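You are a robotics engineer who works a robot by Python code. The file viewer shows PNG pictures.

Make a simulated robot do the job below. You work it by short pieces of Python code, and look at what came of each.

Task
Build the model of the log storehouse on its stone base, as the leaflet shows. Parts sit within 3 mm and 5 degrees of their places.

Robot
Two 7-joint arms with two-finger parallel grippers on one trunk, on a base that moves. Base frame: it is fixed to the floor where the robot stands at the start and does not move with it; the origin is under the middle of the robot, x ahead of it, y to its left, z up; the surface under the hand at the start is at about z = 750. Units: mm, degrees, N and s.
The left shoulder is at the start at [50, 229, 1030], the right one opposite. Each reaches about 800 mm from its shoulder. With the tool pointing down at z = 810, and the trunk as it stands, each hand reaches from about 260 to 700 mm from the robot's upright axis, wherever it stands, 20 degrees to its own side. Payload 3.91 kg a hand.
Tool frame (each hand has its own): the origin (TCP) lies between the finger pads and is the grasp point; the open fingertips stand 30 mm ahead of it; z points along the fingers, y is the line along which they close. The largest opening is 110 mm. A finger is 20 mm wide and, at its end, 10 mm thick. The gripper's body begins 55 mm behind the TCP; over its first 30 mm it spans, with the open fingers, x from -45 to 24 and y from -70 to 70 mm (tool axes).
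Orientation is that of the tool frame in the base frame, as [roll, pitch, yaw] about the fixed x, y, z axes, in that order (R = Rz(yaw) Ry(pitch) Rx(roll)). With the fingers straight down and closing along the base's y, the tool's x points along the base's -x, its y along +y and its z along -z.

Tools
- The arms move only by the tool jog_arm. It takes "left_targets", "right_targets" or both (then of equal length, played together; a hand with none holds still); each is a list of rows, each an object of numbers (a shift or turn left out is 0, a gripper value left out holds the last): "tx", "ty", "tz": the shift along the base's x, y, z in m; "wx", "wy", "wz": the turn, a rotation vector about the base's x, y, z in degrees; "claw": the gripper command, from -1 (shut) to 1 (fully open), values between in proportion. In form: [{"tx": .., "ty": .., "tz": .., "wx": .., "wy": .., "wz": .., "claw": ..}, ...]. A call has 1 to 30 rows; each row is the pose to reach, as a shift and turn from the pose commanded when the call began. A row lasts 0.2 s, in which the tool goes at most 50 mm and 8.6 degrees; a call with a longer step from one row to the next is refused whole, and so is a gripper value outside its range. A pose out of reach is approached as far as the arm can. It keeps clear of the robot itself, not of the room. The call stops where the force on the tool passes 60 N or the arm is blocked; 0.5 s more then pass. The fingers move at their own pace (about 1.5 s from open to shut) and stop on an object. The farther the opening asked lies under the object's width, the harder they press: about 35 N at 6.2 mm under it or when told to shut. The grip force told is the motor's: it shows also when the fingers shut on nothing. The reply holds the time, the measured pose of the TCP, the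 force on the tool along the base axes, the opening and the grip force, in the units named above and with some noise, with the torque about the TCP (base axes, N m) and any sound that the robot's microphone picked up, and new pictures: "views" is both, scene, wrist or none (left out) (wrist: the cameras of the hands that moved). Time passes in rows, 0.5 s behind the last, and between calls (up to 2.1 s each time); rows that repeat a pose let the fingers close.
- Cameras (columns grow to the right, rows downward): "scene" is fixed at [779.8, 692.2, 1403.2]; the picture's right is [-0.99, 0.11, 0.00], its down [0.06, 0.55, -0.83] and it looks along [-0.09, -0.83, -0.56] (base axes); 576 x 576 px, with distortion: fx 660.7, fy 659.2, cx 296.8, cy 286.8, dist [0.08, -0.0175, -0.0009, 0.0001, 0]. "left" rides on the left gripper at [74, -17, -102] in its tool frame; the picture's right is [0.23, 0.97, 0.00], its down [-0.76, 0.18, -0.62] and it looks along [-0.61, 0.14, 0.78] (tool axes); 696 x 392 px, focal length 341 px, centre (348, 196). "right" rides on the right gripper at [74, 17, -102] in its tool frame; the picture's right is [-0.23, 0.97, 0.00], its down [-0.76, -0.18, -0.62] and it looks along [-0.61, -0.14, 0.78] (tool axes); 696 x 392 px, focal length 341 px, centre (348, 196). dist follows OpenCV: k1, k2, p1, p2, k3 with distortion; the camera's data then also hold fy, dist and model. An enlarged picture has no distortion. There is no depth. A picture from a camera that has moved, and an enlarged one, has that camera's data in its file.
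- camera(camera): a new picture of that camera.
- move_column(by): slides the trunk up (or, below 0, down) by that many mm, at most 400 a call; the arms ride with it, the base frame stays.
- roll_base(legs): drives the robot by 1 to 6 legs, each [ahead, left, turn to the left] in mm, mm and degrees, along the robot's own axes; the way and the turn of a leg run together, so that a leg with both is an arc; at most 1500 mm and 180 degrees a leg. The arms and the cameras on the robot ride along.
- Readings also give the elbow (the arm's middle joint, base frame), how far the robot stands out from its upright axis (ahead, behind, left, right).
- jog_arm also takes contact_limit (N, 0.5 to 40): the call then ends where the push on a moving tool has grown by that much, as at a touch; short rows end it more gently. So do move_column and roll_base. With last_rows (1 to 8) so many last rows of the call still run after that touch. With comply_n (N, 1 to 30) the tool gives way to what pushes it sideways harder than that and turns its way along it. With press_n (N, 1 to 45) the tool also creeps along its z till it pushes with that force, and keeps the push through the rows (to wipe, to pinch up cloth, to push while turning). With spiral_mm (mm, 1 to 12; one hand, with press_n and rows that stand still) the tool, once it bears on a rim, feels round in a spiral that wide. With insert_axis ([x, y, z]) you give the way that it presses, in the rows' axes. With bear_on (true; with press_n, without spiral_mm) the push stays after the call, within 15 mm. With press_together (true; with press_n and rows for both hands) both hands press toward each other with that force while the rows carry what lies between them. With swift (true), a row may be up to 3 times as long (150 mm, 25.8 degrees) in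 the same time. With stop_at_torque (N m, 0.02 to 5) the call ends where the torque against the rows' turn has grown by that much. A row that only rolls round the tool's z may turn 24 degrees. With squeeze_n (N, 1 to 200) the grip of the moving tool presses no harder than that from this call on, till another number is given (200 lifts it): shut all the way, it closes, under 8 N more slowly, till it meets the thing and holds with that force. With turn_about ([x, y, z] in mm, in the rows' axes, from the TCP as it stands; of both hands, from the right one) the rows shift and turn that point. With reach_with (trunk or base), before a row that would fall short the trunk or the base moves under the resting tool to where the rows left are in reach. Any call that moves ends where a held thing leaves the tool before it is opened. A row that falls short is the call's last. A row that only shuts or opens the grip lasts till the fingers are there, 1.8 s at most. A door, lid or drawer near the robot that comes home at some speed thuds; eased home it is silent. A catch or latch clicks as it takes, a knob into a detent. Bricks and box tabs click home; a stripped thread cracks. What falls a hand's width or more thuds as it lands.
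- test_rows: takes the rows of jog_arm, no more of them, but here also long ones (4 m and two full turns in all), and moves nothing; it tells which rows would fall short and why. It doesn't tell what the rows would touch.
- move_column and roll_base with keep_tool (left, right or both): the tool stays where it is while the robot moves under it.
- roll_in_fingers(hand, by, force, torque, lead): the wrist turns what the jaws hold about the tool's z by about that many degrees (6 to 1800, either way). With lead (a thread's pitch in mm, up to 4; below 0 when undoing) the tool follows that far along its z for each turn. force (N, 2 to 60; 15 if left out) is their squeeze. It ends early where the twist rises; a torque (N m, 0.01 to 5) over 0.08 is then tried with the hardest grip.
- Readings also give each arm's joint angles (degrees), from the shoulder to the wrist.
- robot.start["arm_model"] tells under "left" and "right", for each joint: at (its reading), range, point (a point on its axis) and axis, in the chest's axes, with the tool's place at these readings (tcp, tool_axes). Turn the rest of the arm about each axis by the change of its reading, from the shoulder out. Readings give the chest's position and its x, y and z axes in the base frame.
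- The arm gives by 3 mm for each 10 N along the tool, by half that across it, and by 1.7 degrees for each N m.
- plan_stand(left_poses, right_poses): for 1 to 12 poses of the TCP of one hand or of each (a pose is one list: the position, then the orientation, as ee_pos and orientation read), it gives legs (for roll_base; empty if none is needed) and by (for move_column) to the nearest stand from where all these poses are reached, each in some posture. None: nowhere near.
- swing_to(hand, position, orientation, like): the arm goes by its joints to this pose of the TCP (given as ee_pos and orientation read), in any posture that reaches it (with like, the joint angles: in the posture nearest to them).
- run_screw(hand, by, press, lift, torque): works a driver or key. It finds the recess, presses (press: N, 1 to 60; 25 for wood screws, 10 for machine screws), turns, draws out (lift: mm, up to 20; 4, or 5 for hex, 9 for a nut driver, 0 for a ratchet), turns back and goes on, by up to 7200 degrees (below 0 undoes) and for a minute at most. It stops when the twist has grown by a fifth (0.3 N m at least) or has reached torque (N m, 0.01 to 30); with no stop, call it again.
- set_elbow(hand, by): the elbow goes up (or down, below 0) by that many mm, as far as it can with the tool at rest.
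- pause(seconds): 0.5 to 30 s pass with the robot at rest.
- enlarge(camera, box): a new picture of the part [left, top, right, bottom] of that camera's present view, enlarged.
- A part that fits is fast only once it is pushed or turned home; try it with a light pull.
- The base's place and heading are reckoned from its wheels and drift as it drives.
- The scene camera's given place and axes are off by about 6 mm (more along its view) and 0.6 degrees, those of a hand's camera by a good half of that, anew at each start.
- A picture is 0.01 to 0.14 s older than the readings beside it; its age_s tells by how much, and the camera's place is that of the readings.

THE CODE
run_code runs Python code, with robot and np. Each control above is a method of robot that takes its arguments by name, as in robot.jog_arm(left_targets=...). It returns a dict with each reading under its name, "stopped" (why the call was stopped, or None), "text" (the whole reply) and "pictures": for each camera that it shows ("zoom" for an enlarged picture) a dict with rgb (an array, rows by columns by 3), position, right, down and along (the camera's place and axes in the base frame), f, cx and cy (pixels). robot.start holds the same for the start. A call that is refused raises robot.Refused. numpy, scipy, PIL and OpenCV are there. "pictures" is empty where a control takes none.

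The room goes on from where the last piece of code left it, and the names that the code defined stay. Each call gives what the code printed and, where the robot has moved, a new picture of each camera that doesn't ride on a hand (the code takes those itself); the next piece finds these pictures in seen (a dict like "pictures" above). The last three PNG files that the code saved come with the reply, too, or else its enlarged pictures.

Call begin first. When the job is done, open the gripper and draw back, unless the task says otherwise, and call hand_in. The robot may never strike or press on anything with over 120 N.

Request:
begin()

```text
The code runs in /workdir/runs/start0.
clock: 0.0
left_ee_pos: [395.9, 131.0, 1034.6]
left_orientation: [-180.0, 0.0, -179.9]
left_force: [-0.2, 0.2, 0.4]
left_torque: [0.0, -0.01, 0.0]
left_opening: 110.2
left_finger_force: 0.0
left_joint angles: [101.6, 33.8, -67.5, 103.6, 107.7, -115.2, 75.8]
left_elbow: [310.8, 386.1, 1091.5]
right_ee_pos: [465.7, -199.4, 1024.6]
right_orientation: [-180.0, 0.0, 180.0]
right_force: [-0.2, -0.3, 1.3]
right_torque: [-0.01, -0.03, 0.01]
right_opening: 110.0
right_finger_force: 0.0
right_joint angles: [100.7, 39.4, -71.2, 91.3, -80.3, 115.2, -124.6]
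right_elbow: [292.3, -411.1, 1085.9]
trunk travel left (down, up): [-250.0, 253.0]
robot x, y, heading: [1.3, 1.1, 0.3]
stands out: [513.0, 295.0, 454.0, 481.0]
chest position: [0.3, 0.7, 1030.3]
chest axes: [[1.0, 0.0, 0.0], [0.0, 1.0, 0.0], [0.0, 0.0, 1.0]]
at 0 s; pictures: scene
```

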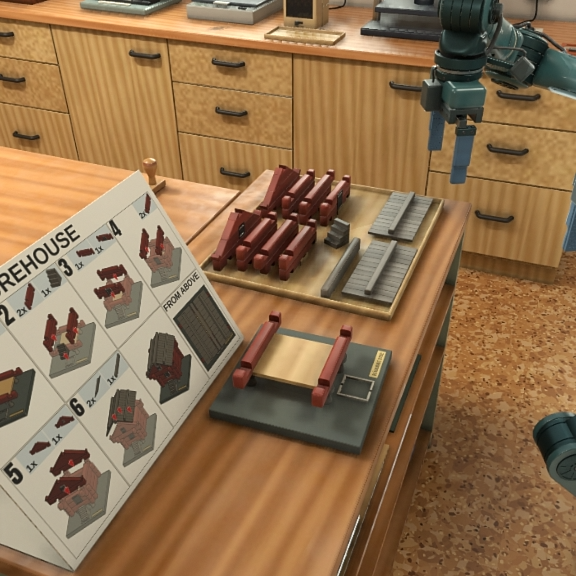

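```python
from PIL import Image
import cv2
print(robot.start.keys())
print(robot.start['arm_model'])
def save(p,name):
    Image.fromarray(p['rgb']).save(name)
for c in ['left','right']:
    r=robot.camera(camera=c)
    p=r['pictures'][c]; save(p,c+'.png')
    print({k:v for k,v in p.items() if k!='rgb'})
r=robot.enlarge(camera='scene',box=[0,160,290,450]); save(r['pictures']['zoom'],'z.png'); print(r['pictures']['zoom']['rgb'].shape)
print({k:v for k,v in robot.start['pictures']['scene'].items() if k!='rgb'})
```

```text
dict_keys(['stopped', 'text', 'clock', 'left_ee_pos', 'left_orientation', 'left_force', 'left_torque', 'left_opening', 'left_finger_force', 'left_joint angles', 'left_elbow', 'right_ee_pos', 'right_orientation', 'right_force', 'right_torque', 'right_opening', 'right_finger_force', 'right_joint angles', 'right_elbow', 'trunk travel left (down, up)', 'robot x, y, heading', 'stands out', 'chest position', 'chest axes', 'pictures', 'arm_model'])
{'left': {'at': [101.6, 33.8, -67.54, 103.57, 107.68, -115.17, 75.78], 'range': [[-66.0, 170.0], [-23.0, 147.0], [-147.0, 147.0], [2.0, 144.0], [-164.0, 164.0], [-115.0, 115.0], [-172.0, 172.0]], 'point': [[50.0, 164.6, 0.0], [50.0, 229.0, 0.0], [125.7, 280.7, 15.5], [310.9, 386.1, 61.4], [350.2, 309.1, 107.7], [395.8, 130.2, 194.4], [395.8, 130.2, 139.4]], 'axis': [[0.0, -1.0, 0.0], [-0.2011, 0.0, 0.9796], [-0.814, -0.5563, -0.1671], [0.394, -0.3175, -0.8625], [-0.2238, 0.877, -0.4251], [-0.969, -0.2471, 0.0004], [0.0004, -0.0001, 1.0]], 'slides': [False, False, False, False, False, False, False], 'tcp': [395.8, 130.2, 4.4], 'tool_axes': [[-1.0, -0.0014, 0.0004], [-0.0014, 1.0, 0.0001], [-0.0004, 0.0001, -1.0]]}, 'right': {'at': [100.69, 39.36, -71.18, 91.25, -80.29, 115.16, -124.56], 'range': [[-66.0, 170.0], [-23.0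, 147.0], [-147.0, 147.0], [2.0, 144.0], [-164.0, 164.0], [-115.0, 115.0], [-172.0, 172.0]], 'point': [[50.0, -164.6, 0.0], [50.0, -229.0, 0.0], [120.7, -288.0, 13.3], [296.1, -411.0, 53.0], [360.8, -351.7, 96.9], [465.5, -199.7, 183.6], [465.5, -199.7, 128.6]], 'axis': [[0.0, -1.0, 0.0], [0.1855, 0.0, -0.9827], [0.7598, -0.6342, 0.1434], [-0.3766, -0.2495, 0.8921], [0.5133, 0.7455, 0.4251], [-0.8236, 0.5671, -0.0001], [0.0001, -0.0001, -1.0]], 'slides': [False, False, False, False, False, False, False], 'tcp': [465.5, -199.7, -6.4], 'tool_axes': [[-1.0, -0.0003, -0.0001], [-0.0003, 1.0, -0.0001], [0.0001, -0.0001, -1.0]]}}
{'position': array([ 321.5,  111.8, 1133.7]), 'right': array([-2.271e-01,  9.738e-01, -8.000e-04]), 'down': array([0.7612, 0.1779, 0.6237]), 'along': array([ 0.6075,  0.1411, -0.7817]), 'f': 340.7, 'cx': 348.0, 'cy': 196.0, 'age_s': 0.015}
{'position': array([ 391.8, -181.6, 1124.1]), 'right': array([2.292e-01, 9.734e-01, 4.000e-04]), 'down': array([ 0.7613, -0.1796,  0.623 ]), 'along': array([ 0.6065, -0.1425, -0.7822]), 'f': 340.7, 'cx': 348.0, 'cy': 196.0, 'age_s': 0.032}
(576, 576, 3)
{'position': array([ 779.8,  692.2, 1403.2]), 'right': array([-0.9938,  0.1109,  0.    ]), 'down': array([ 0.0617,  0.5529, -0.831 ]), 'along': array([-0.0921, -0.8259, -0.5563]), 'f': 660.7, 'cx': 296.8, 'cy': 286.8, 'fy': 659.2, 'dist': array([ 0.08  , -0.0175, -0.0009,  0.0001,  0.    ]), 'model': 'radial', 'age_s': 0.074}
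at 0 s; pictures: left.png, right.png, z.png
```

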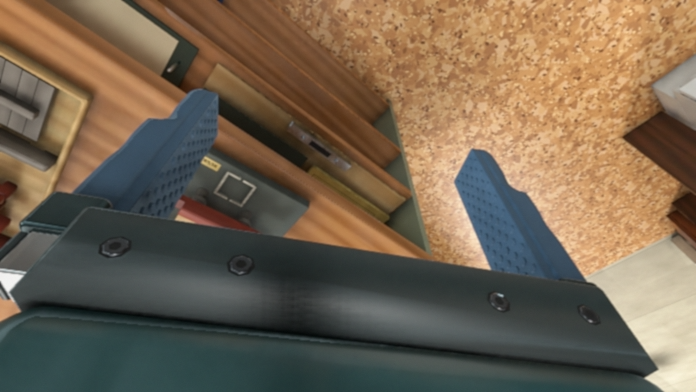

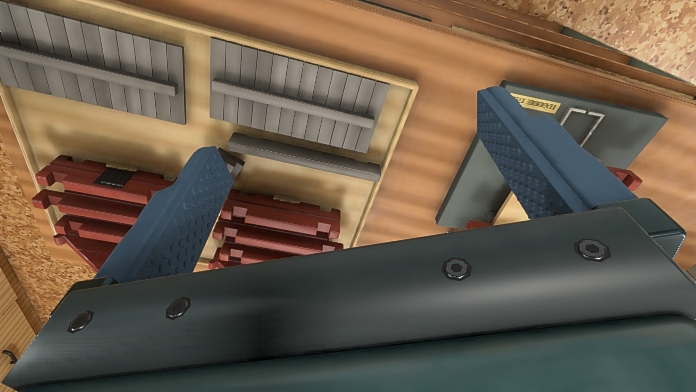

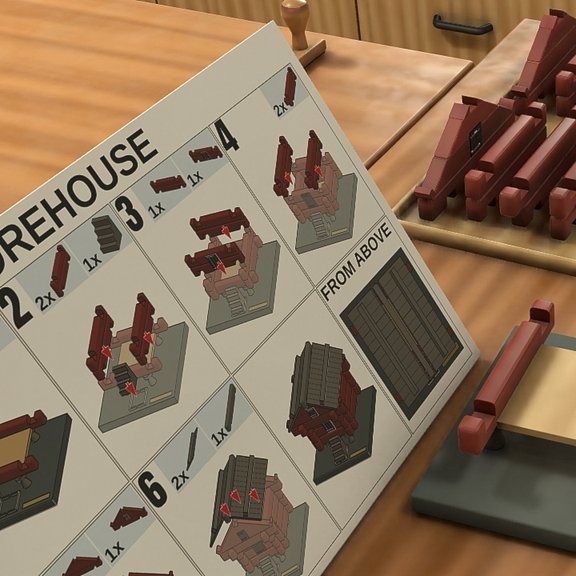

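```python
def zoom(cam,box,name):
    r=robot.enlarge(camera=cam,box=box); p=r['pictures']['zoom']; save(p,name); return p
z1=zoom('scene',[190,150,330,290],'z1.png')
z2=zoom('scene',[305,175,455,325],'z2.png')
z3=zoom('scene',[205,285,400,480],'z3.png')
```

```text
at 0 s; pictures: z1.png, z2.png, z3.png
```

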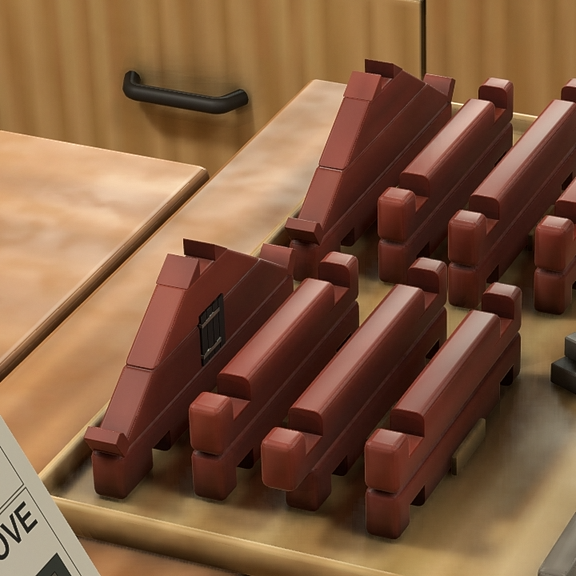

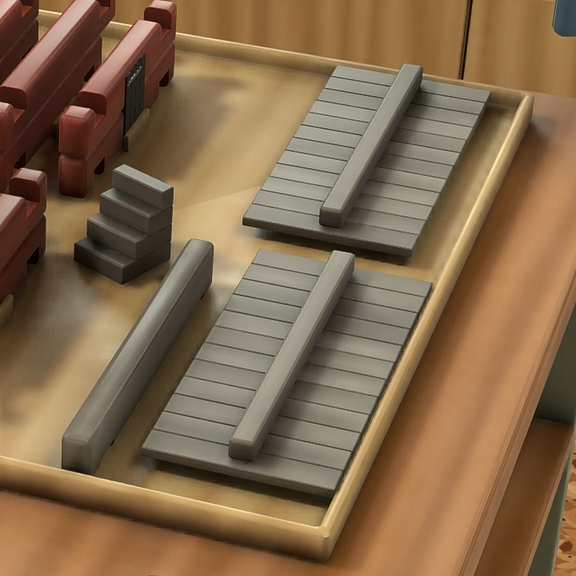

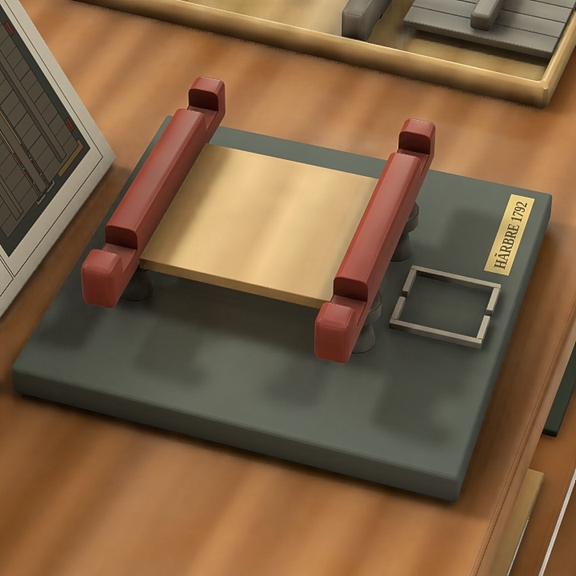

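```python
z1=zoom('scene',[0,270,110,390],'z1.png')
z2=zoom('scene',[70,195,200,335],'z2.png')
z3=zoom('scene',[0,380,170,550],'z3.png')
```

```text
at 0 s; pictures: z1.png, z2.png, z3.png
```

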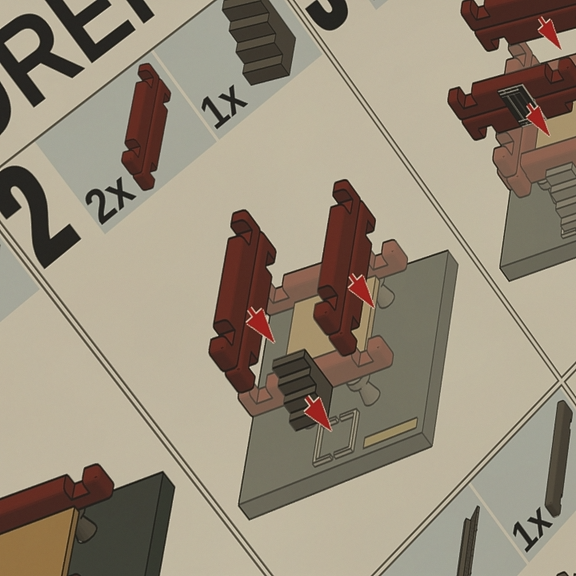

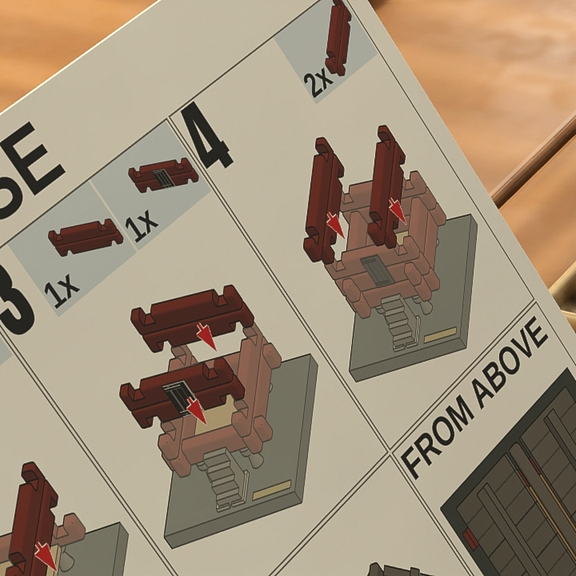

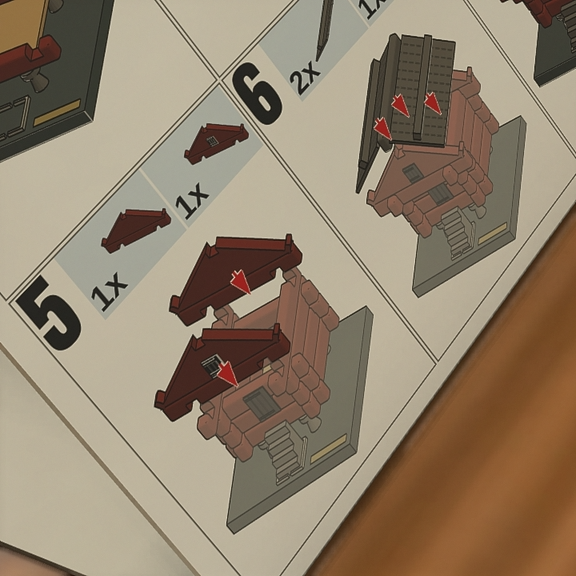

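```python
from scipy.spatial.transform import Rotation as Rot
S=robot.start['pictures']['scene']
def ray(p,u,v):
    if 'dist' in p and p.get('dist') is not None:
        K=np.array([[p['f'],0,p['cx']],[0,p.get('fy',p['f']),p['cy']],[0,0,1]])
        x,y=cv2.undistortPoints(np.array([[[u,v]]],float),K,np.array(p['dist'])).ravel()
    else:
        x=(u-p['cx'])/p['f']; y=(v-p['cy'])/p.get('fy',p['f'])
    d=np.array(p['right'])*x+np.array(p['down'])*y+np.array(p['along'])
    return np.array(p['position'],float),d/np.linalg.norm(d)
def bp(p,u,v,z):
    o,d=ray(p,u,v); return o+d*(z-o[2])/d[2]
def proj(p,X):
    X=np.atleast_2d(X)-p['position']
    x=X@p['right']/(X@p['along']); y=X@p['down']/(X@p['along'])
    if p.get('dist') is not None:
        k=p['dist']; r2=x*x+y*y; f=1+k[0]*r2+k[1]*r2**2+k[4]*r2**3
        x,y=x*f+2*k[2]*x*y+k[3]*(r2+2*x*x), y*f+k[2]*(r2+2*y*y)+2*k[3]*x*y
    return np.c_[p['f']*x+p['cx'],p.get('fy',p['f'])*y+p['cy']]
np.set_printoptions(precision=1,suppress=True)
for n,(u,v,z) in dict(base1=(210,418,750),base2=(360,455,750),base3=(391,357,750),tray1=(390,322,750),tray2=(445,207,750),tray3=(197,283,750),lf1=(243,342,750),lf2=(71,570,750),t1=(470,205,750),t2=(335,575,750),t3=(268,170,750),stair=(337,245,755)).items():
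    print(n,bp(S,u,v,z))
print({k:v for k,v in z1.items() if k!='rgb'})
```

```text
base1 [825.2  30.2 750. ]
base2 [634.2 117.6 750. ]
base3 [549.9 -69.2 750. ]
tray1 [ 531. -157.  750.]
tray2 [ 319.9 -550.   750. ]
tray3 [ 847.8 -309.5  750. ]
lf1 [ 773.4 -130.9  750. ]
lf2 [972.  237.9 750. ]
t1 [ 264.  -552.7  750. ]
t2 [692.6 277.3 750. ]
t3 [ 684.4 -788.6  750. ]
stair [ 578.5 -407.1  755. ]
{'position': array([ 779.8,  692.2, 1403.2]), 'right': array([-1. ,  0.1,  0. ]), 'down': array([ 0.1,  0.6, -0.8]), 'along': array([-0.1, -0.8, -0.6]), 'f': 3189.0, 'cx': 1420.1, 'cy': 80.4, 'age_s': 0.074}
at 0 s; pictures: none, as the robot has not moved
```

```python
import time
last=robot.start
def upd(r):
    global last
    last=r; return r
def RofO(o): return Rot.from_euler('xyz',o,degrees=True)
def pose(h,r=None):
    r=r or last
    return np.array(r[h+'_ee_pos'],float),RofO(r[h+'_orientation'])
def rows_for(dp,dR,step=40,astep=7,claw=None,n=None):
    w=dR.as_rotvec(degrees=True)
    if n is None: n=max(1,int(np.ceil(max(np.linalg.norm(dp)/step,np.linalg.norm(w)/astep))))
    rows=[]
    for i in range(1,n+1):
        s=i/n
        d=dict(tx=float(dp[0]*s/1000),ty=float(dp[1]*s/1000),tz=float(dp[2]*s/1000),wx=float(w[0]*s),wy=float(w[1]*s),wz=float(w[2]*s))
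        if claw is not None: d['claw']=claw
        rows.append(d)
    return rows
def brief(h,r=None):
    r=r or last
    print(h,'pos',r[h+'_ee_pos'],'ori',r[h+'_orientation'],'F',r[h+'_force'],'T',r[h+'_torque'],'open',r[h+'_opening'],'grip',r[h+'_finger_force'],'stopped',r['stopped'])
def goto(h,P,R=None,step=40,astep=7,claw=None,**kw):
    p,R0=pose(h)
    dR=(R*R0.inv()) if R is not None else Rot.identity()
    rows=rows_for(np.array(P,float)-p,dR,step,astep,claw)
    assert len(rows)<=30,len(rows)
    r=upd(robot.jog_arm(**{h+'_targets':rows},**kw))
    return r
DOWN=RofO([180,0,180])
def Rz(a): return Rot.from_euler('z',a,degrees=True)
def Ry(a): return Rot.from_euler('y',a,degrees=True)
def Rx(a): return Rot.from_euler('x',a,degrees=True)
R=Rz(-20)*Ry(-45)*DOWN
p,R0=pose('left')
print(robot.test_rows(left_targets=rows_for(np.array([560,190,1000])-p,R*R0.inv()))['text'])
```

```text
every row is in reach
at 0 s; pictures: scene
```

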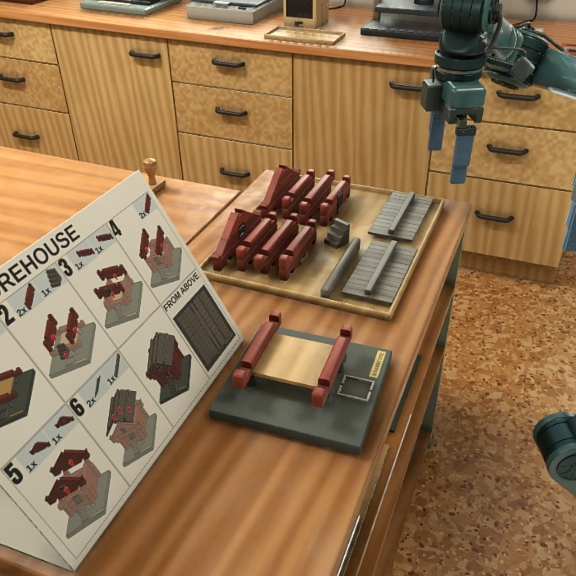

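```python
R=Rz(-22)*Ry(-45)*DOWN
goto('left',[620,190,1000],R); brief('left')
def cam(c,name=None,flip=False):
    r=upd(robot.camera(camera=c)) if False else robot.camera(camera=c)
    p=r['pictures'][c]
    if name:
        im=p['rgb'][::-1,::-1] if flip else p['rgb']
        Image.fromarray(np.ascontiguousarray(im)).save(name)
    return p
p=cam('left','left.png')
```

```text
left pos [620.1, 190.3, 1000.1] ori [179.9, 44.9, 157.9] F [-0.3, -0.6, -0.7] T [0.0, 0.0, 0.03] open 110.2 grip 0.1 stopped None
at 2 s; pictures: scene, left.png
```

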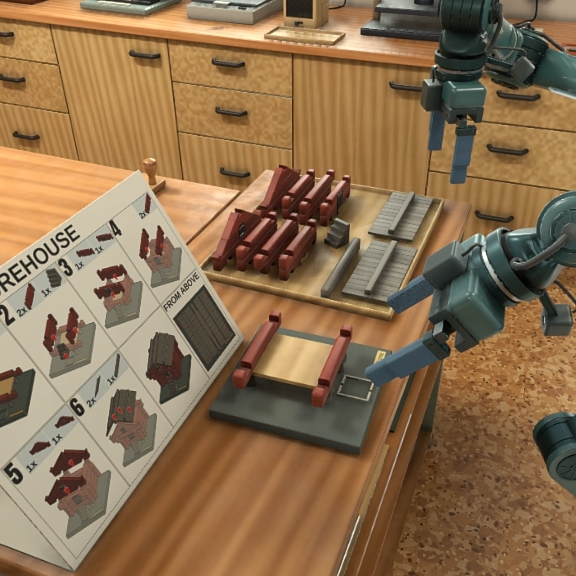

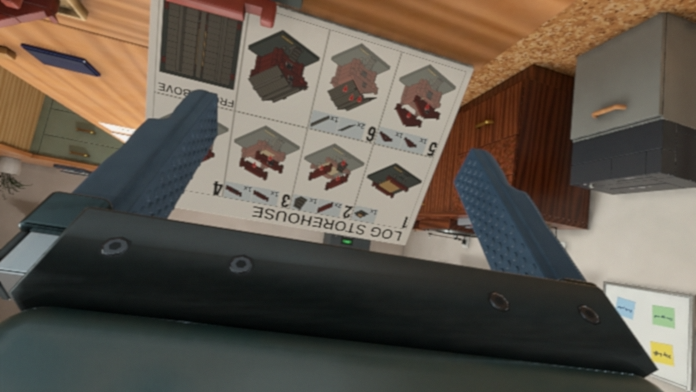

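```python
def zoomf(c,box,name=None,flip=True):
    r=robot.enlarge(camera=c,box=[int(b) for b in box]); p=r['pictures']['zoom']
    if name:
        im=p['rgb'][::-1,::-1] if flip else p['rgb']
        Image.fromarray(np.ascontiguousarray(im)).save(name)
    return p
a=zoomf('left',[290,125,440,240],'z1.png')
b=zoomf('left',[190,110,320,225],'z2.png')
c=zoomf('left',[300,25,475,160],'z3.png')
print(a['rgb'].shape)
```

```text
(392, 696, 3)
at 2 s; pictures: z1.png, z2.png, z3.png
```

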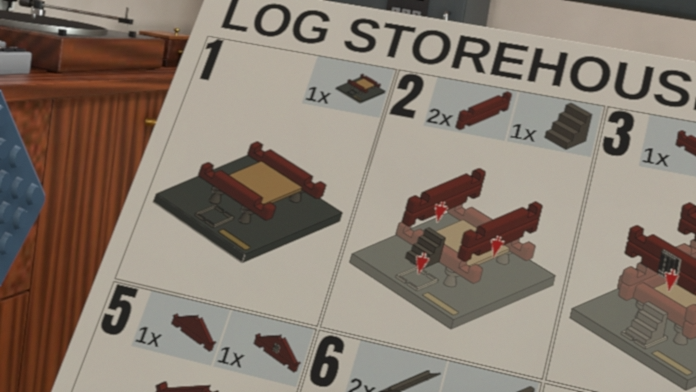

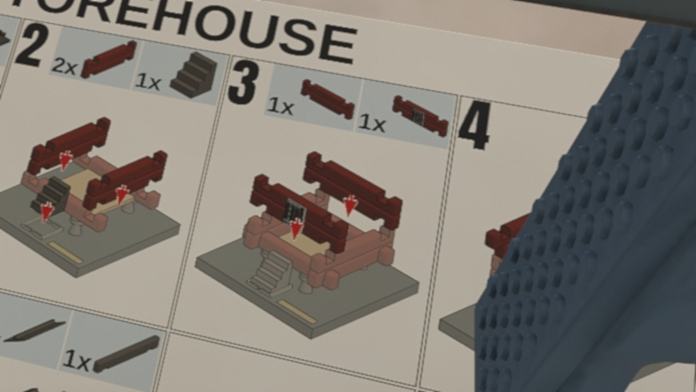

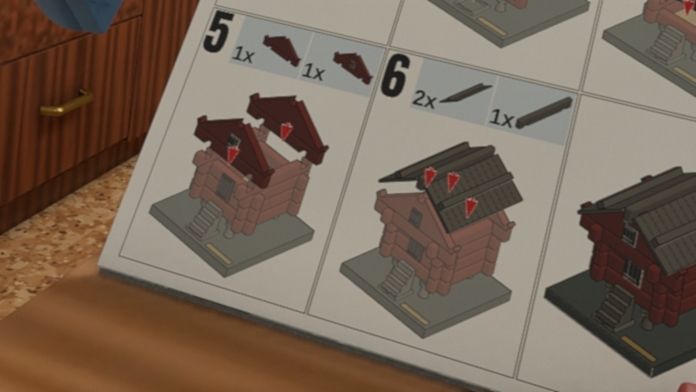

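```python
tiles=[]
for x0 in [0,80,160]:
    for y0 in [165,245,325,405,480]:
        r=robot.enlarge(camera='scene',box=[x0,y0,x0+96,y0+96]); tiles.append(r['pictures']['zoom'])
# leaflet plane
A=bp(S,243,342,752); B=bp(S,71,568,752)
e1=(A-B)/np.linalg.norm(A-B)
o,d=ray(S,139,171)
# top right corner: (C-A).e1=0
t=((A-o)@e1)/(d@e1); C=o+t*d
e2=(C-A)/np.linalg.norm(C-A); print(A,B,C,np.linalg.norm(A-B),np.linalg.norm(C-A))
def ortho(pics,O,ex,ey,W,H,s):
    gx,gy=np.meshgrid(np.arange(int(W*s))/s,np.arange(int(H*s))/s)
    X=O+gx[...,None]*ex+gy[...,None]*ey
    out=np.zeros(gx.shape+(3,),np.uint8)
    for p in pics:
        uv=proj(p,X.reshape(-1,3)).reshape(gx.shape+(2,)).astype(np.float32)
        h,w=p['rgb'].shape[:2]
        m=(uv[...,0]>1)&(uv[...,0]<w-2)&(uv[...,1]>1)&(uv[...,1]<h-2)
        im=cv2.remap(p['rgb'],uv[...,0],uv[...,1],cv2.INTER_CUBIC)
        out[m]=im[m]
    return out
Wl=np.linalg.norm(A-B); Hl=np.linalg.norm(C-A)
L=ortho(tiles,B+e2*Hl,e1,-e2,Wl,Hl,5)
print(L.shape)
h,w=L.shape[:2]
Image.fromarray(L[:h//2+60,w//4-20:]).save('z1.png')
Image.fromarray(L[h//2:,:w//2+20]).save('z2.png')
Image.fromarray(L[h//2:,w//2-20:]).save('z3.png')
```

```text
[ 773.5 -128.4  752. ] [971.8 237.  752. ] [ 904.7 -199.7 1016.4] 415.75132728497965 303.6495095241633
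(1518, 2078, 3)
at 2 s; pictures: z1.png, z2.png, z3.png
```

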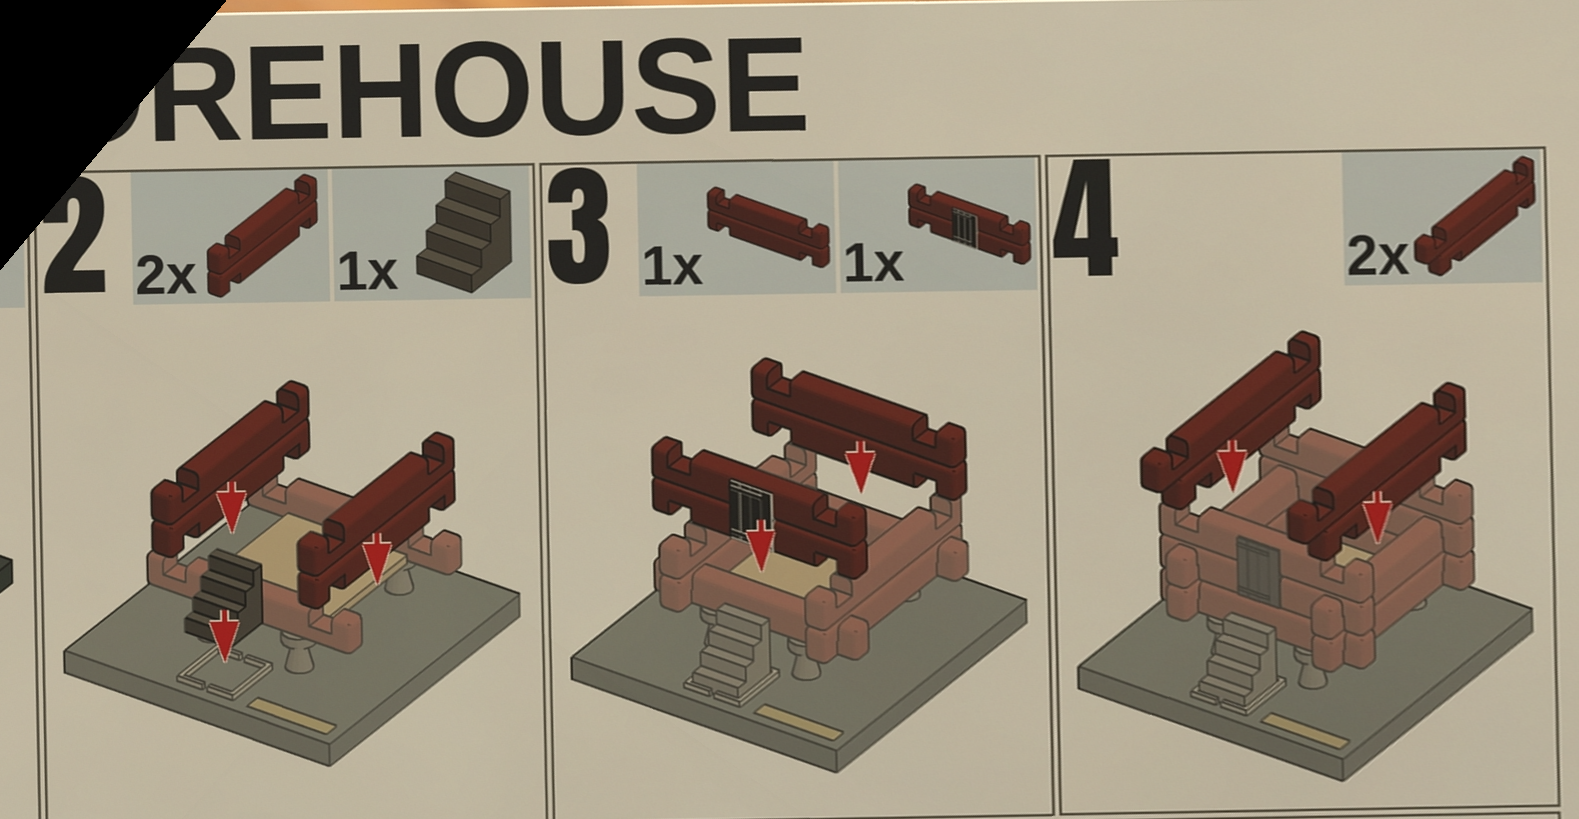

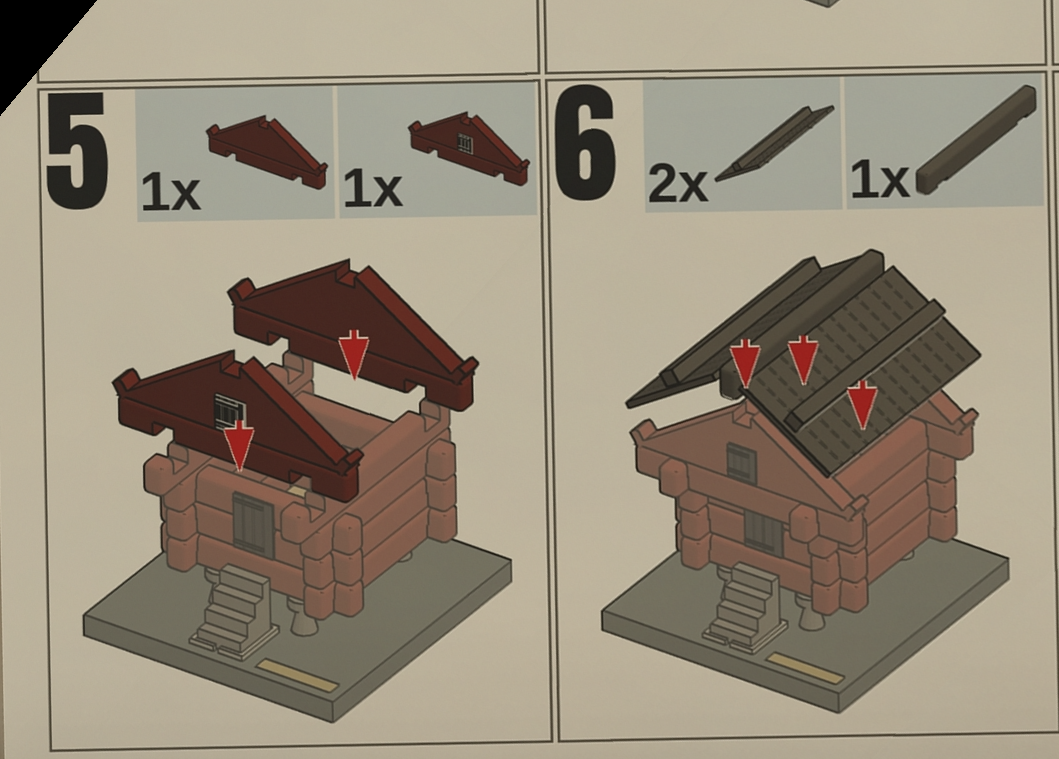

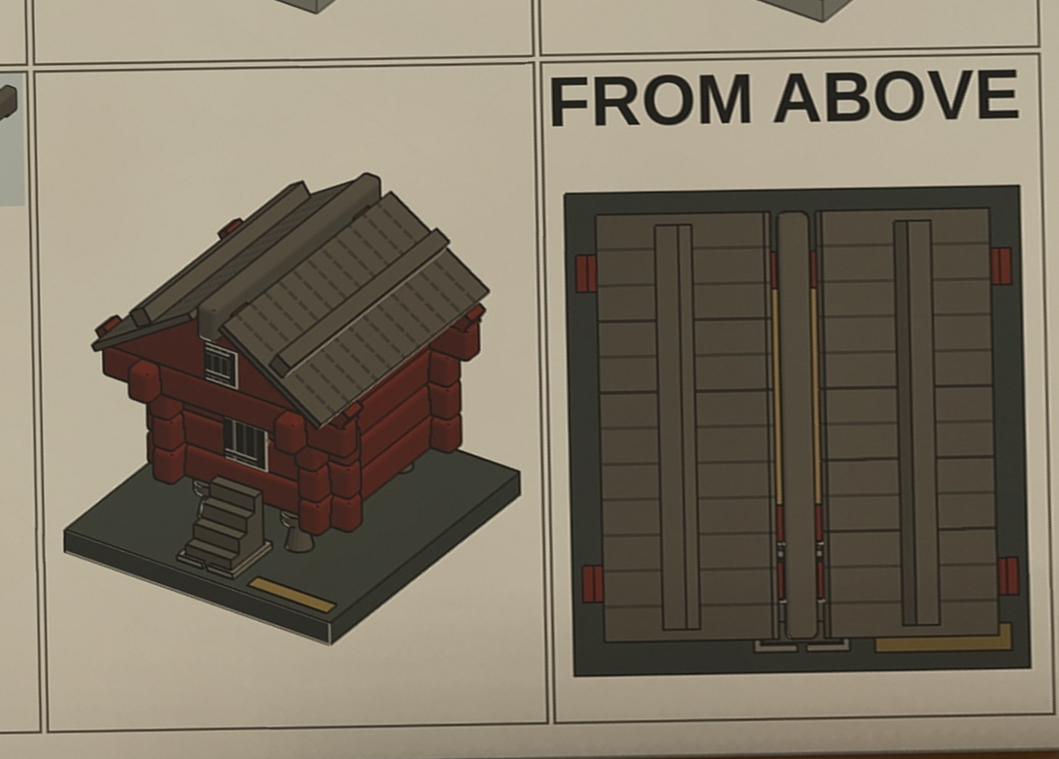

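```python
TH=-27.8
def T(X): return Rz(-TH).apply(X)
pts=dict(gableW=(232,213,815),gableP=(281,166,815),w1=(255,225,795),w2=(279,229,795),w3=(300,234,795),w4=(300,181,795),w5=(318,183,795),w6=(338,186,795),stair=(339,219,790),ridge=(343,265,770),roof1=(381,266,770),roof2=(402,211,770),floor=(294,361,790))
for n,(u,v,z) in pts.items():
    X=bp(S,u,v,z); print(n,X,T(X))
G=[]
for n in ['gableW','gableP','w6','roof2']:
    X=bp(S,*pts[n]); G.append([*map(float,X),180,0,180+TH+90])
X=bp(S,*pts['floor'])
G.append([float(X[0]),float(X[1]),820,180,0,180+TH]); G.append([float(X[0]),float(X[1]),900,180,0,180+TH+90])
print(robot.plan_stand(right_poses=G)['text'])
```

```text
gableW [ 777.6 -448.2  815. ] [896.9 -33.8 815. ]
gableP [ 663.9 -659.5  815. ] [ 894.9 -273.7  815. ]
w1 [ 735.2 -432.3  795. ] [852.  -39.5 795. ]
w2 [ 690.8 -411.4  795. ] [802.9 -41.7 795. ]
w3 [ 653.3 -387.7  795. ] [758.7 -38.2 795. ]
w4 [ 626.4 -621.   795. ] [ 843.7 -257.2  795. ]
w5 [ 589.  -606.6  795. ] [ 803.9 -261.9  795. ]
w6 [ 548.5 -586.8  795. ] [ 758.9 -263.2  795. ]
stair [ 569.1 -447.9  790. ] [ 712.3 -130.8  790. ]
ridge [ 583.9 -309.3  770. ] [660.8  -1.3 770. ]
roof1 [ 516.4 -298.2  770. ] [595.9 -22.9 770. ]
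roof2 [ 427.  -504.8  770. ] [ 613.2 -247.4  770. ]
floor [703.4 -29.  790. ] [635.7 302.4 790. ]
legs: [[150.0, -75.0, 0.0], [0.0, 0.0, 30.0]]
by: 0.0
at 2 s; pictures: scene
```

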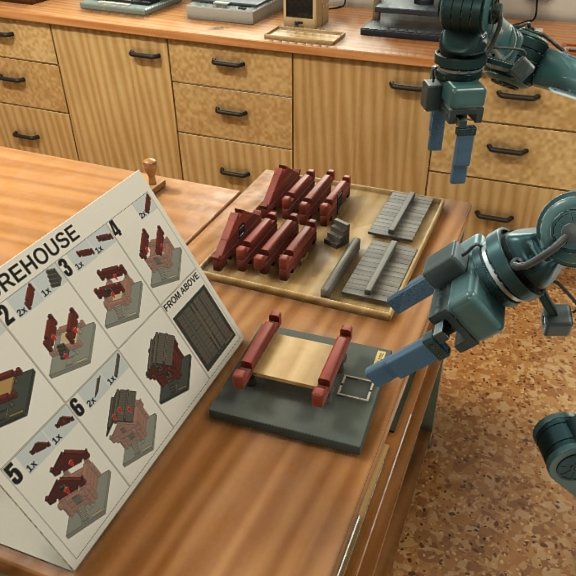

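```python
goto('left',[420,200,1050],DOWN); brief('left')
R=Ry(25)*DOWN
p,R0=pose('left')
print(robot.test_rows(left_targets=rows_for(np.array([330,200,1000])-p,R*R0.inv()))['text'])
p=cam('left','left.png',True)
for z in [100,200,300]: print(bp(S,535,430,z))
z=zoomf('scene',[380,300,576,576],'z1.png',False)
print(last['stands out'])
```

```text
left pos [421.2, 199.6, 1049.4] ori [179.7, 0.1, -180.0] F [-0.5, -0.2, 0.6] T [0.05, 0.0, 0.01] open 110.2 grip 0.1 stopped None
every row is in reach
[  12.5 -492.4  100. ]
[  71.4 -401.5  200. ]
[ 130.3 -310.6  300. ]
[513.0, 295.0, 494.0, 481.0]
at 4 s; pictures: scene, left.png, z1.png
```

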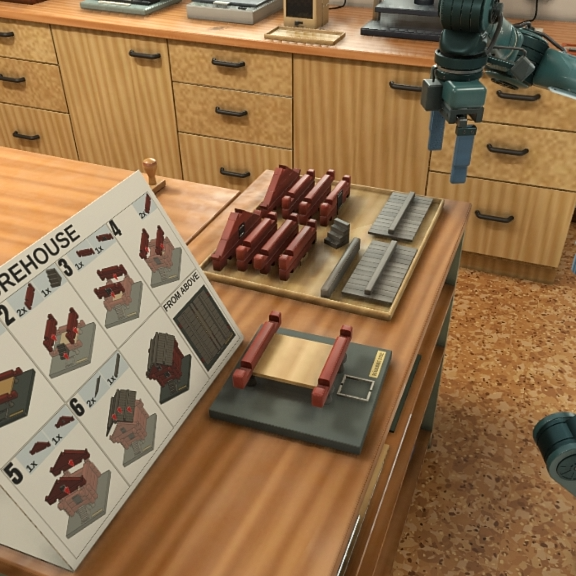

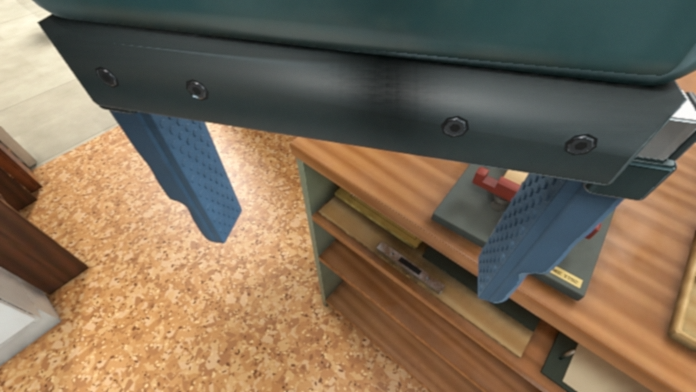

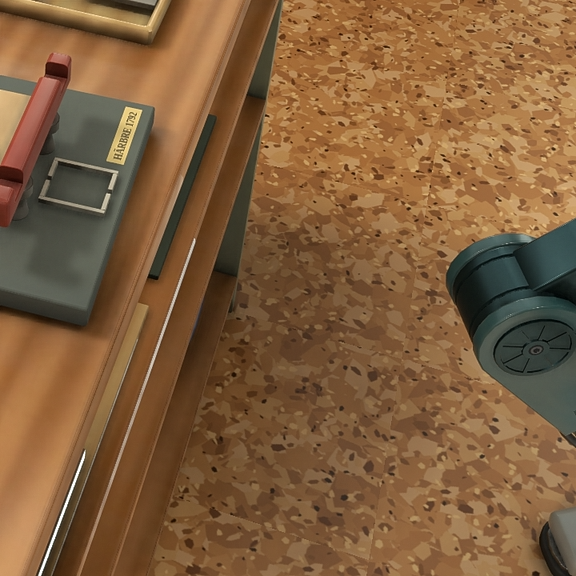

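```python
R=Rz(-90)*Ry(20)*DOWN
p,R0=pose('left')
for R,P in [(Ry(30)*DOWN,[330,230,1000]),(Rz(-90)*Ry(10)*DOWN,[330,300,1000])]:
    print(robot.test_rows(left_targets=rows_for(np.array(P)-p,R*R0.inv()))['text'])
goto('left',[330,230,1000],Ry(30)*DOWN); brief('left')
pl=cam('left','left.png',True)
print(pl['position'],pl['along'])
```

```text
every row is in reach
every row is in reach
left pos [327.9, 228.1, 1001.4] ori [-179.9, -30.1, -179.9] F [-0.3, -0.5, 0.3] T [0.04, 0.02, -0.01] open 110.2 grip 0.0 stopped None
[ 315.1  210.6 1125.3] [ 0.1  0.1 -1. ]
at 6 s; pictures: scene, left.png
```

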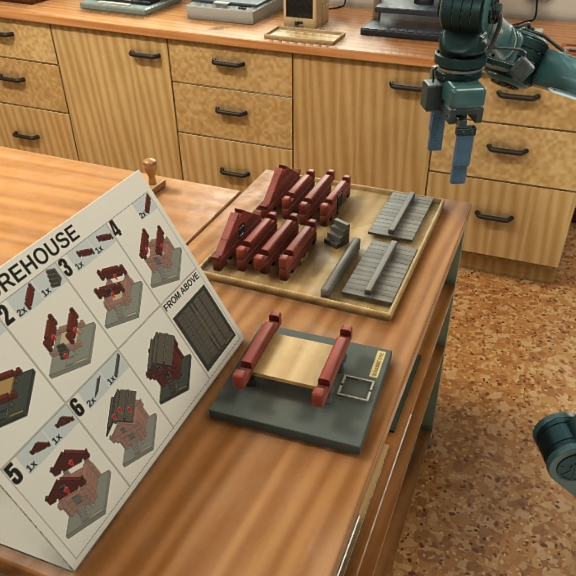

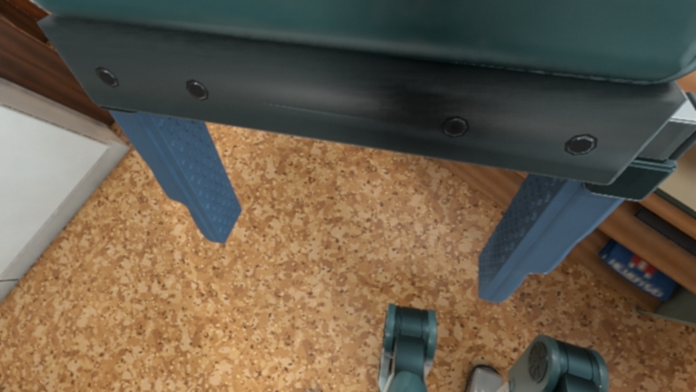

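```python
p,R0=pose('left')
R=Ry(55)*DOWN
t=robot.test_rows(left_targets=rows_for(np.array([300,180,1000])-p,R*R0.inv()))['text']; print(t)
if 'every row' in t:
    goto('left',[300,180,1000],R); brief('left')
pl2=cam('left','left.png',True)
print(pl2['position'],pl2['along'])
```

```text
every row is in reach
left pos [300.9, 181.1, 999.5] ori [-179.9, -54.9, 179.9] F [-0.4, 0.1, -0.7] T [-0.02, 0.0, 0.03] open 110.2 grip 0.0 stopped None
[ 341.3  163.7 1117.6] [-0.3  0.1 -0.9]
at 7 s; pictures: scene, left.png
```

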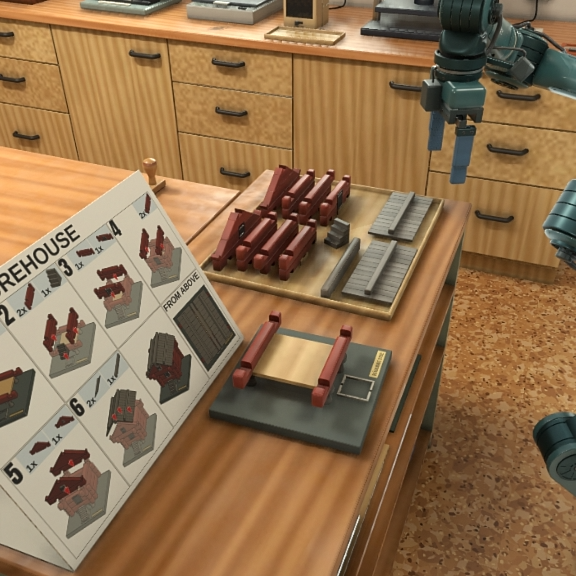

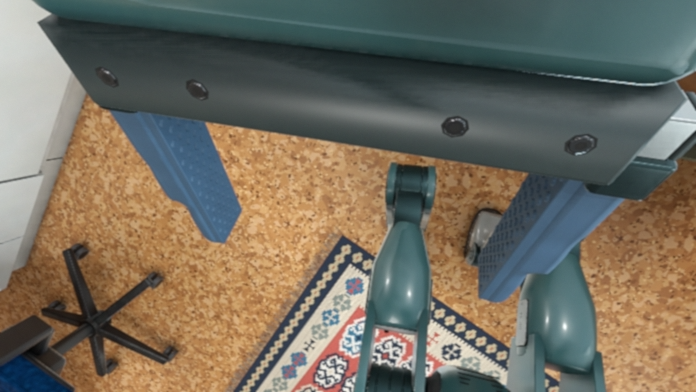

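```python
def tri(obs):
    A=np.zeros((3,3)); b=np.zeros(3); rs=[]
    for p,u,v in obs:
        o,d=ray(p,u,v); M=np.eye(3)-np.outer(d,d); A+=M; b+=M@o; rs.append((o,M))
    X=np.linalg.solve(A,b)
    return X,[float(np.linalg.norm(M@(X-o))) for o,M in rs]
fl=lambda u,v:(695-u,391-v)
print('right knee hub',tri([(S,562,466),(pl,*fl(538,362))]))
print('right knee front',tri([(S,536,432),(pl,*fl(590,350))]))
o,d=ray(pl,*fl(412,307)); print([o+d*(z-o[2])/d[2] for z in (300,400,500)])
o,d=ray(pl2,*fl(485,210)); print([o+d*(z-o[2])/d[2] for z in (0,30)])
goto('left',[330,230,1000],Ry(20)*DOWN); goto('left',[330,260,1030],DOWN); brief('left')
print(last['text'])
```

```text
right knee hub (array([ 172.5, -114.6,  402.1]), [10.0215706896355, 10.021570689635524])
right knee front (array([ 216.2, -170.7,  446.4]), [1.4883069722105353, 1.4883069722105324])
[array([199. , 129.8, 300. ]), array([213.1, 139.6, 400. ]), array([227.2, 149.4, 500. ])]
[array([  30.1, -126.2,    0. ]), array([  38.5, -118.5,   30. ])]
left pos [329.9, 259.3, 1028.2] ori [180.0, 0.1, 180.0] F [-0.6, -0.2, 0.2] T [-0.01, -0.02, 0.0] open 110.2 grip 0.2 stopped None
clock: 9.3
left_ee_pos: [329.9, 259.3, 1028.2]
left_orientation: [180.0, 0.1, 180.0]
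left_force: [-0.6, -0.2, 0.2]
left_torque: [-0.01, -0.02, 0.0]
left_opening: 110.2
left_finger_force: 0.2
left_joint angles: [128.5, 63.7, -95.1, 120.2, 120.2, -106.3, 60.2]
left_elbow: [172.0, 495.9, 1125.5]
right_ee_pos: [465.5, -199.4, 1024.7]
right_orientation: [-180.0, 0.0, 180.0]
right_force: [0.8, 0.2, -0.2]
right_torque: [0.01, 0.01, 0.04]
right_opening: 110.0
right_finger_force: 0.1
right_joint angles: [100.7, 39.4, -71.2, 91.2, -80.3, 115.2, -124.6]
right_elbow: [292.3, -411.1, 1085.9]
left joints allow a turn about the tool's z of: [230.0, -120.0]
trunk travel left (down, up): [-250.0, 253.0]
robot x, y, heading: [1.3, 1.1, 0.3]
stands out: [513.0, 295.0, 561.0, 482.0]
chest position: [-0.3, 0.3, 1030.0]
chest axes: [[1.0, 0.0, 0.0003], [0.0, 1.0, 0.0], [-0.0003, 0.0, 1.0]]
at 9 s; pictures: scene
```

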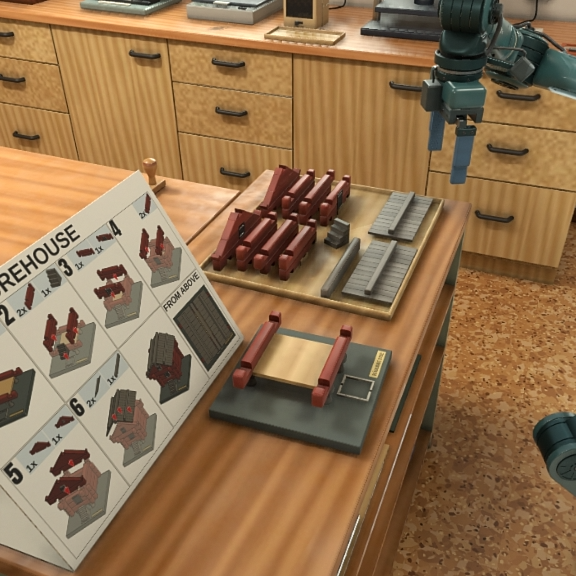

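```python
r=upd(robot.move_column(by=50)); print(r['stopped'],r['chest position'])
r=upd(robot.roll_base(legs=[[0,0,27],[127,-94,0]])); print(r['text'])
```

```text
None [-0.1, -0.7, 1079.7]
clock: 13.6
left_ee_pos: [334.9, 353.3, 1078.9]
left_orientation: [-179.9, -0.2, -153.5]
left_force: [-0.4, -1.0, -0.6]
left_torque: [-0.05, 0.03, -0.02]
left_opening: 110.2
left_finger_force: 0.0
left_joint angles: [128.2, 63.6, -94.9, 120.1, 120.1, -106.3, 60.2]
left_elbow: [89.0, 496.9, 1175.3]
right_ee_pos: [660.3, 3.0, 1072.6]
right_orientation: [179.9, 0.0, -153.5]
right_force: [0.4, -0.3, 0.0]
right_torque: [0.0, -0.02, -0.03]
right_opening: 110.0
right_finger_force: 0.0
right_joint angles: [100.4, 39.3, -70.8, 91.3, -80.5, 115.4, -124.5]
right_elbow: [601.2, -261.7, 1133.1]
trunk travel left (down, up): [-300.0, 203.0]
robot x, y, heading: [153.9, -23.2, 26.3]
stands out: [513.0, 295.0, 561.0, 481.0]
chest position: [154.9, -25.4, 1079.6]
chest axes: [[0.8957, 0.4447, -0.0002], [-0.4447, 0.8957, 0.0001], [0.0002, 0.0, 1.0]]
at 14 s; pictures: scene
```

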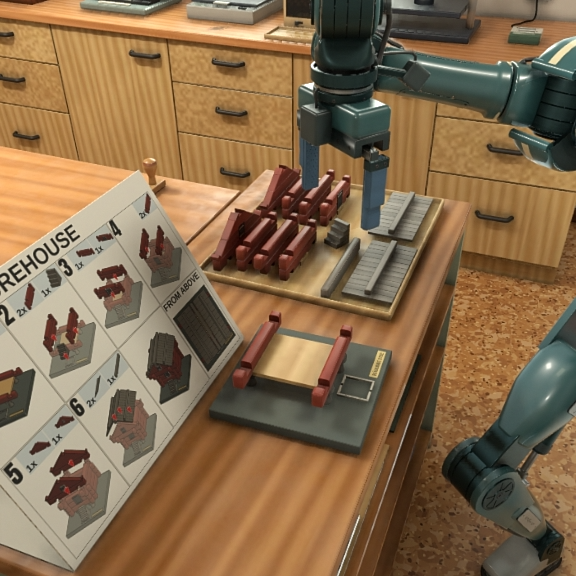

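```python
RT=Rz(TH)
def W(Xt): return RT.apply(np.array(Xt,float))
def Rt(yaw,pitch=0,roll=0):
    # pitch>0: the tool leans so that it points further ahead (the way its camera looks)
    return Rz(TH+yaw)*Ry(-pitch)*Rx(roll)*DOWN
def tpose(h,r=None):
    p,R=pose(h,r); e=(Rz(-TH)*R*DOWN.inv()).as_euler('xyz',degrees=True)
    return T(p),np.array([e[2],-e[1],e[0]])
def tb(h,r=None):
    r=r or last
    p,e=tpose(h,r)
    print(h,'T',p,'ypr',e,'F',T(r[h+'_force']),'open',r[h+'_opening'],'grip',r[h+'_finger_force'],'J',np.round(r[h+'_joint angles']).astype(int),'chz',r['chest position'][2],'stop',r['stopped'])
def can(h,Pt,R):
    p,R0=pose(h)
    t=robot.test_rows(**{h+'_targets':rows_for(W(Pt)-p,R*R0.inv())})['text']
    return t
def go(h,Pt,R=None,check=True,**kw):
    if check:
        t=can(h,Pt,R if R is not None else pose(h)[1])
        if 'every row is in reach' not in t:
            raise RuntimeError(t)
    return goto(h,W(Pt),R,**kw)
shots=[]
def shot(h,box=None,name=None,flip=True):
    r=robot.camera(camera=h) if box is None else robot.enlarge(camera=h,box=[int(b) for b in box])
    p=dict(r['pictures'][h if box is None else 'zoom'])
    p['cam']=h; p['reading']={k:v for k,v in r.items() if k not in('pictures','text')}
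    shots.append(p); p['id']=len(shots)-1
    if name:
        im=p['rgb'][::-1,::-1] if (flip and h!='scene') else p['rgb']
        Image.fromarray(np.ascontiguousarray(im)).save(name)
    return p
tb('right'); tb('left')
print(robot.camera(camera='right').keys())
go('right',[700,100,1000],Rt(30)); tb('right')
go('right',[730,-130,960],Rt(0,-10)); tb('right')
p=shot('right',None,'a.png')
```

```text
right T [ 582.7  310.6 1072.6] ypr [54.3 -0.   0.1] F [ 0.5 -0.1  0. ] open 110.0 grip 0.0 J [ 100   39  -71   91  -80  115 -124] chz 1079.6 stop None
left T [ 131.5  468.7 1078.9] ypr [54.3 -0.2 -0.1] F [ 0.1 -1.1 -0.6] open 110.2 grip 0.0 J [ 128   64  -95  120  120 -106   60] chz 1079.6 stop None
dict_keys(['stopped', 'text', 'taken', 'pictures'])
right T [ 701.    98.8 1000.8] ypr [29.9 -0.  -0.1] F [-0.4  0.1 -0.1] open 110.0 grip 0.1 J [ 107   84  -88  110  -81  108 -128] chz 1079.9 stop None
right T [ 729.  -130.6  961.2] ypr [  0.1 -10.2   0.2] F [ 0.3  0.3 -0.6] open 110.0 grip 0.0 J [  85  116  -75  102  -78  107 -138] chz 1080.1 stop None
at 17 s; pictures: scene, a.png
```

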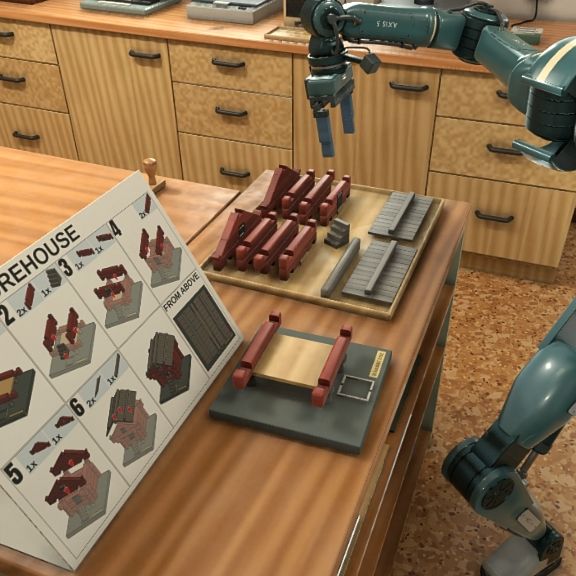

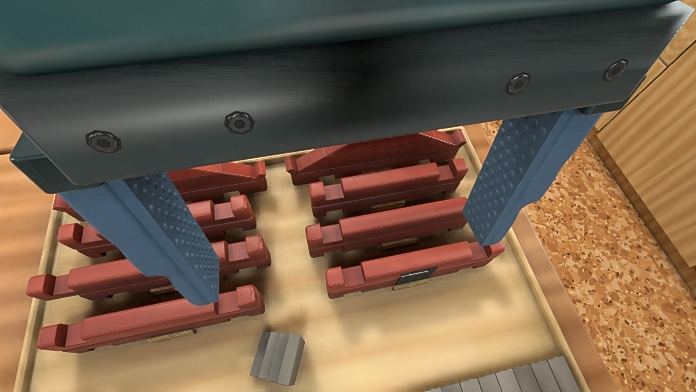

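```python
def view(h,tag):
    a=shot(h,None)
    b=shot(h,[180,0,528,196],tag+'.png')
    return a,b
go('right',[790,-270,980],Rt(0,-15)); tb('right'); view('right','a')
go('right',[790,-50,980],Rt(0,-15)); tb('right'); view('right','b')
go('right',[680,-50,880],Rt(0,25)); tb('right'); view('right','c')
print(len(shots))
```

```text
right T [ 791.3 -267.5  981. ] ypr [ -0.1 -14.6   0.1] F [-1.2  0.1  0.2] open 110.0 grip 0.1 J [  62  116  -65   67  -76  108 -171] chz 1079.2 stop None
right T [787.6 -52.3 977.9] ypr [ -0.3 -15.1  -0.4] F [-0.2 -0.2 -0.8] open 110.0 grip 0.1 J [  54   98  -44   84  -76  112 -134] chz 1078.2 stop None
right T [681.4 -48.8 879.8] ypr [ 0.2 25.  -0.1] F [-0.4  0.9 -1. ] open 110.0 grip 0.0 J [  55  124  -76  142 -118   61  -93] chz 1082.3 stop None
7
at 22 s; pictures: scene, a.png, b.png, c.png
```

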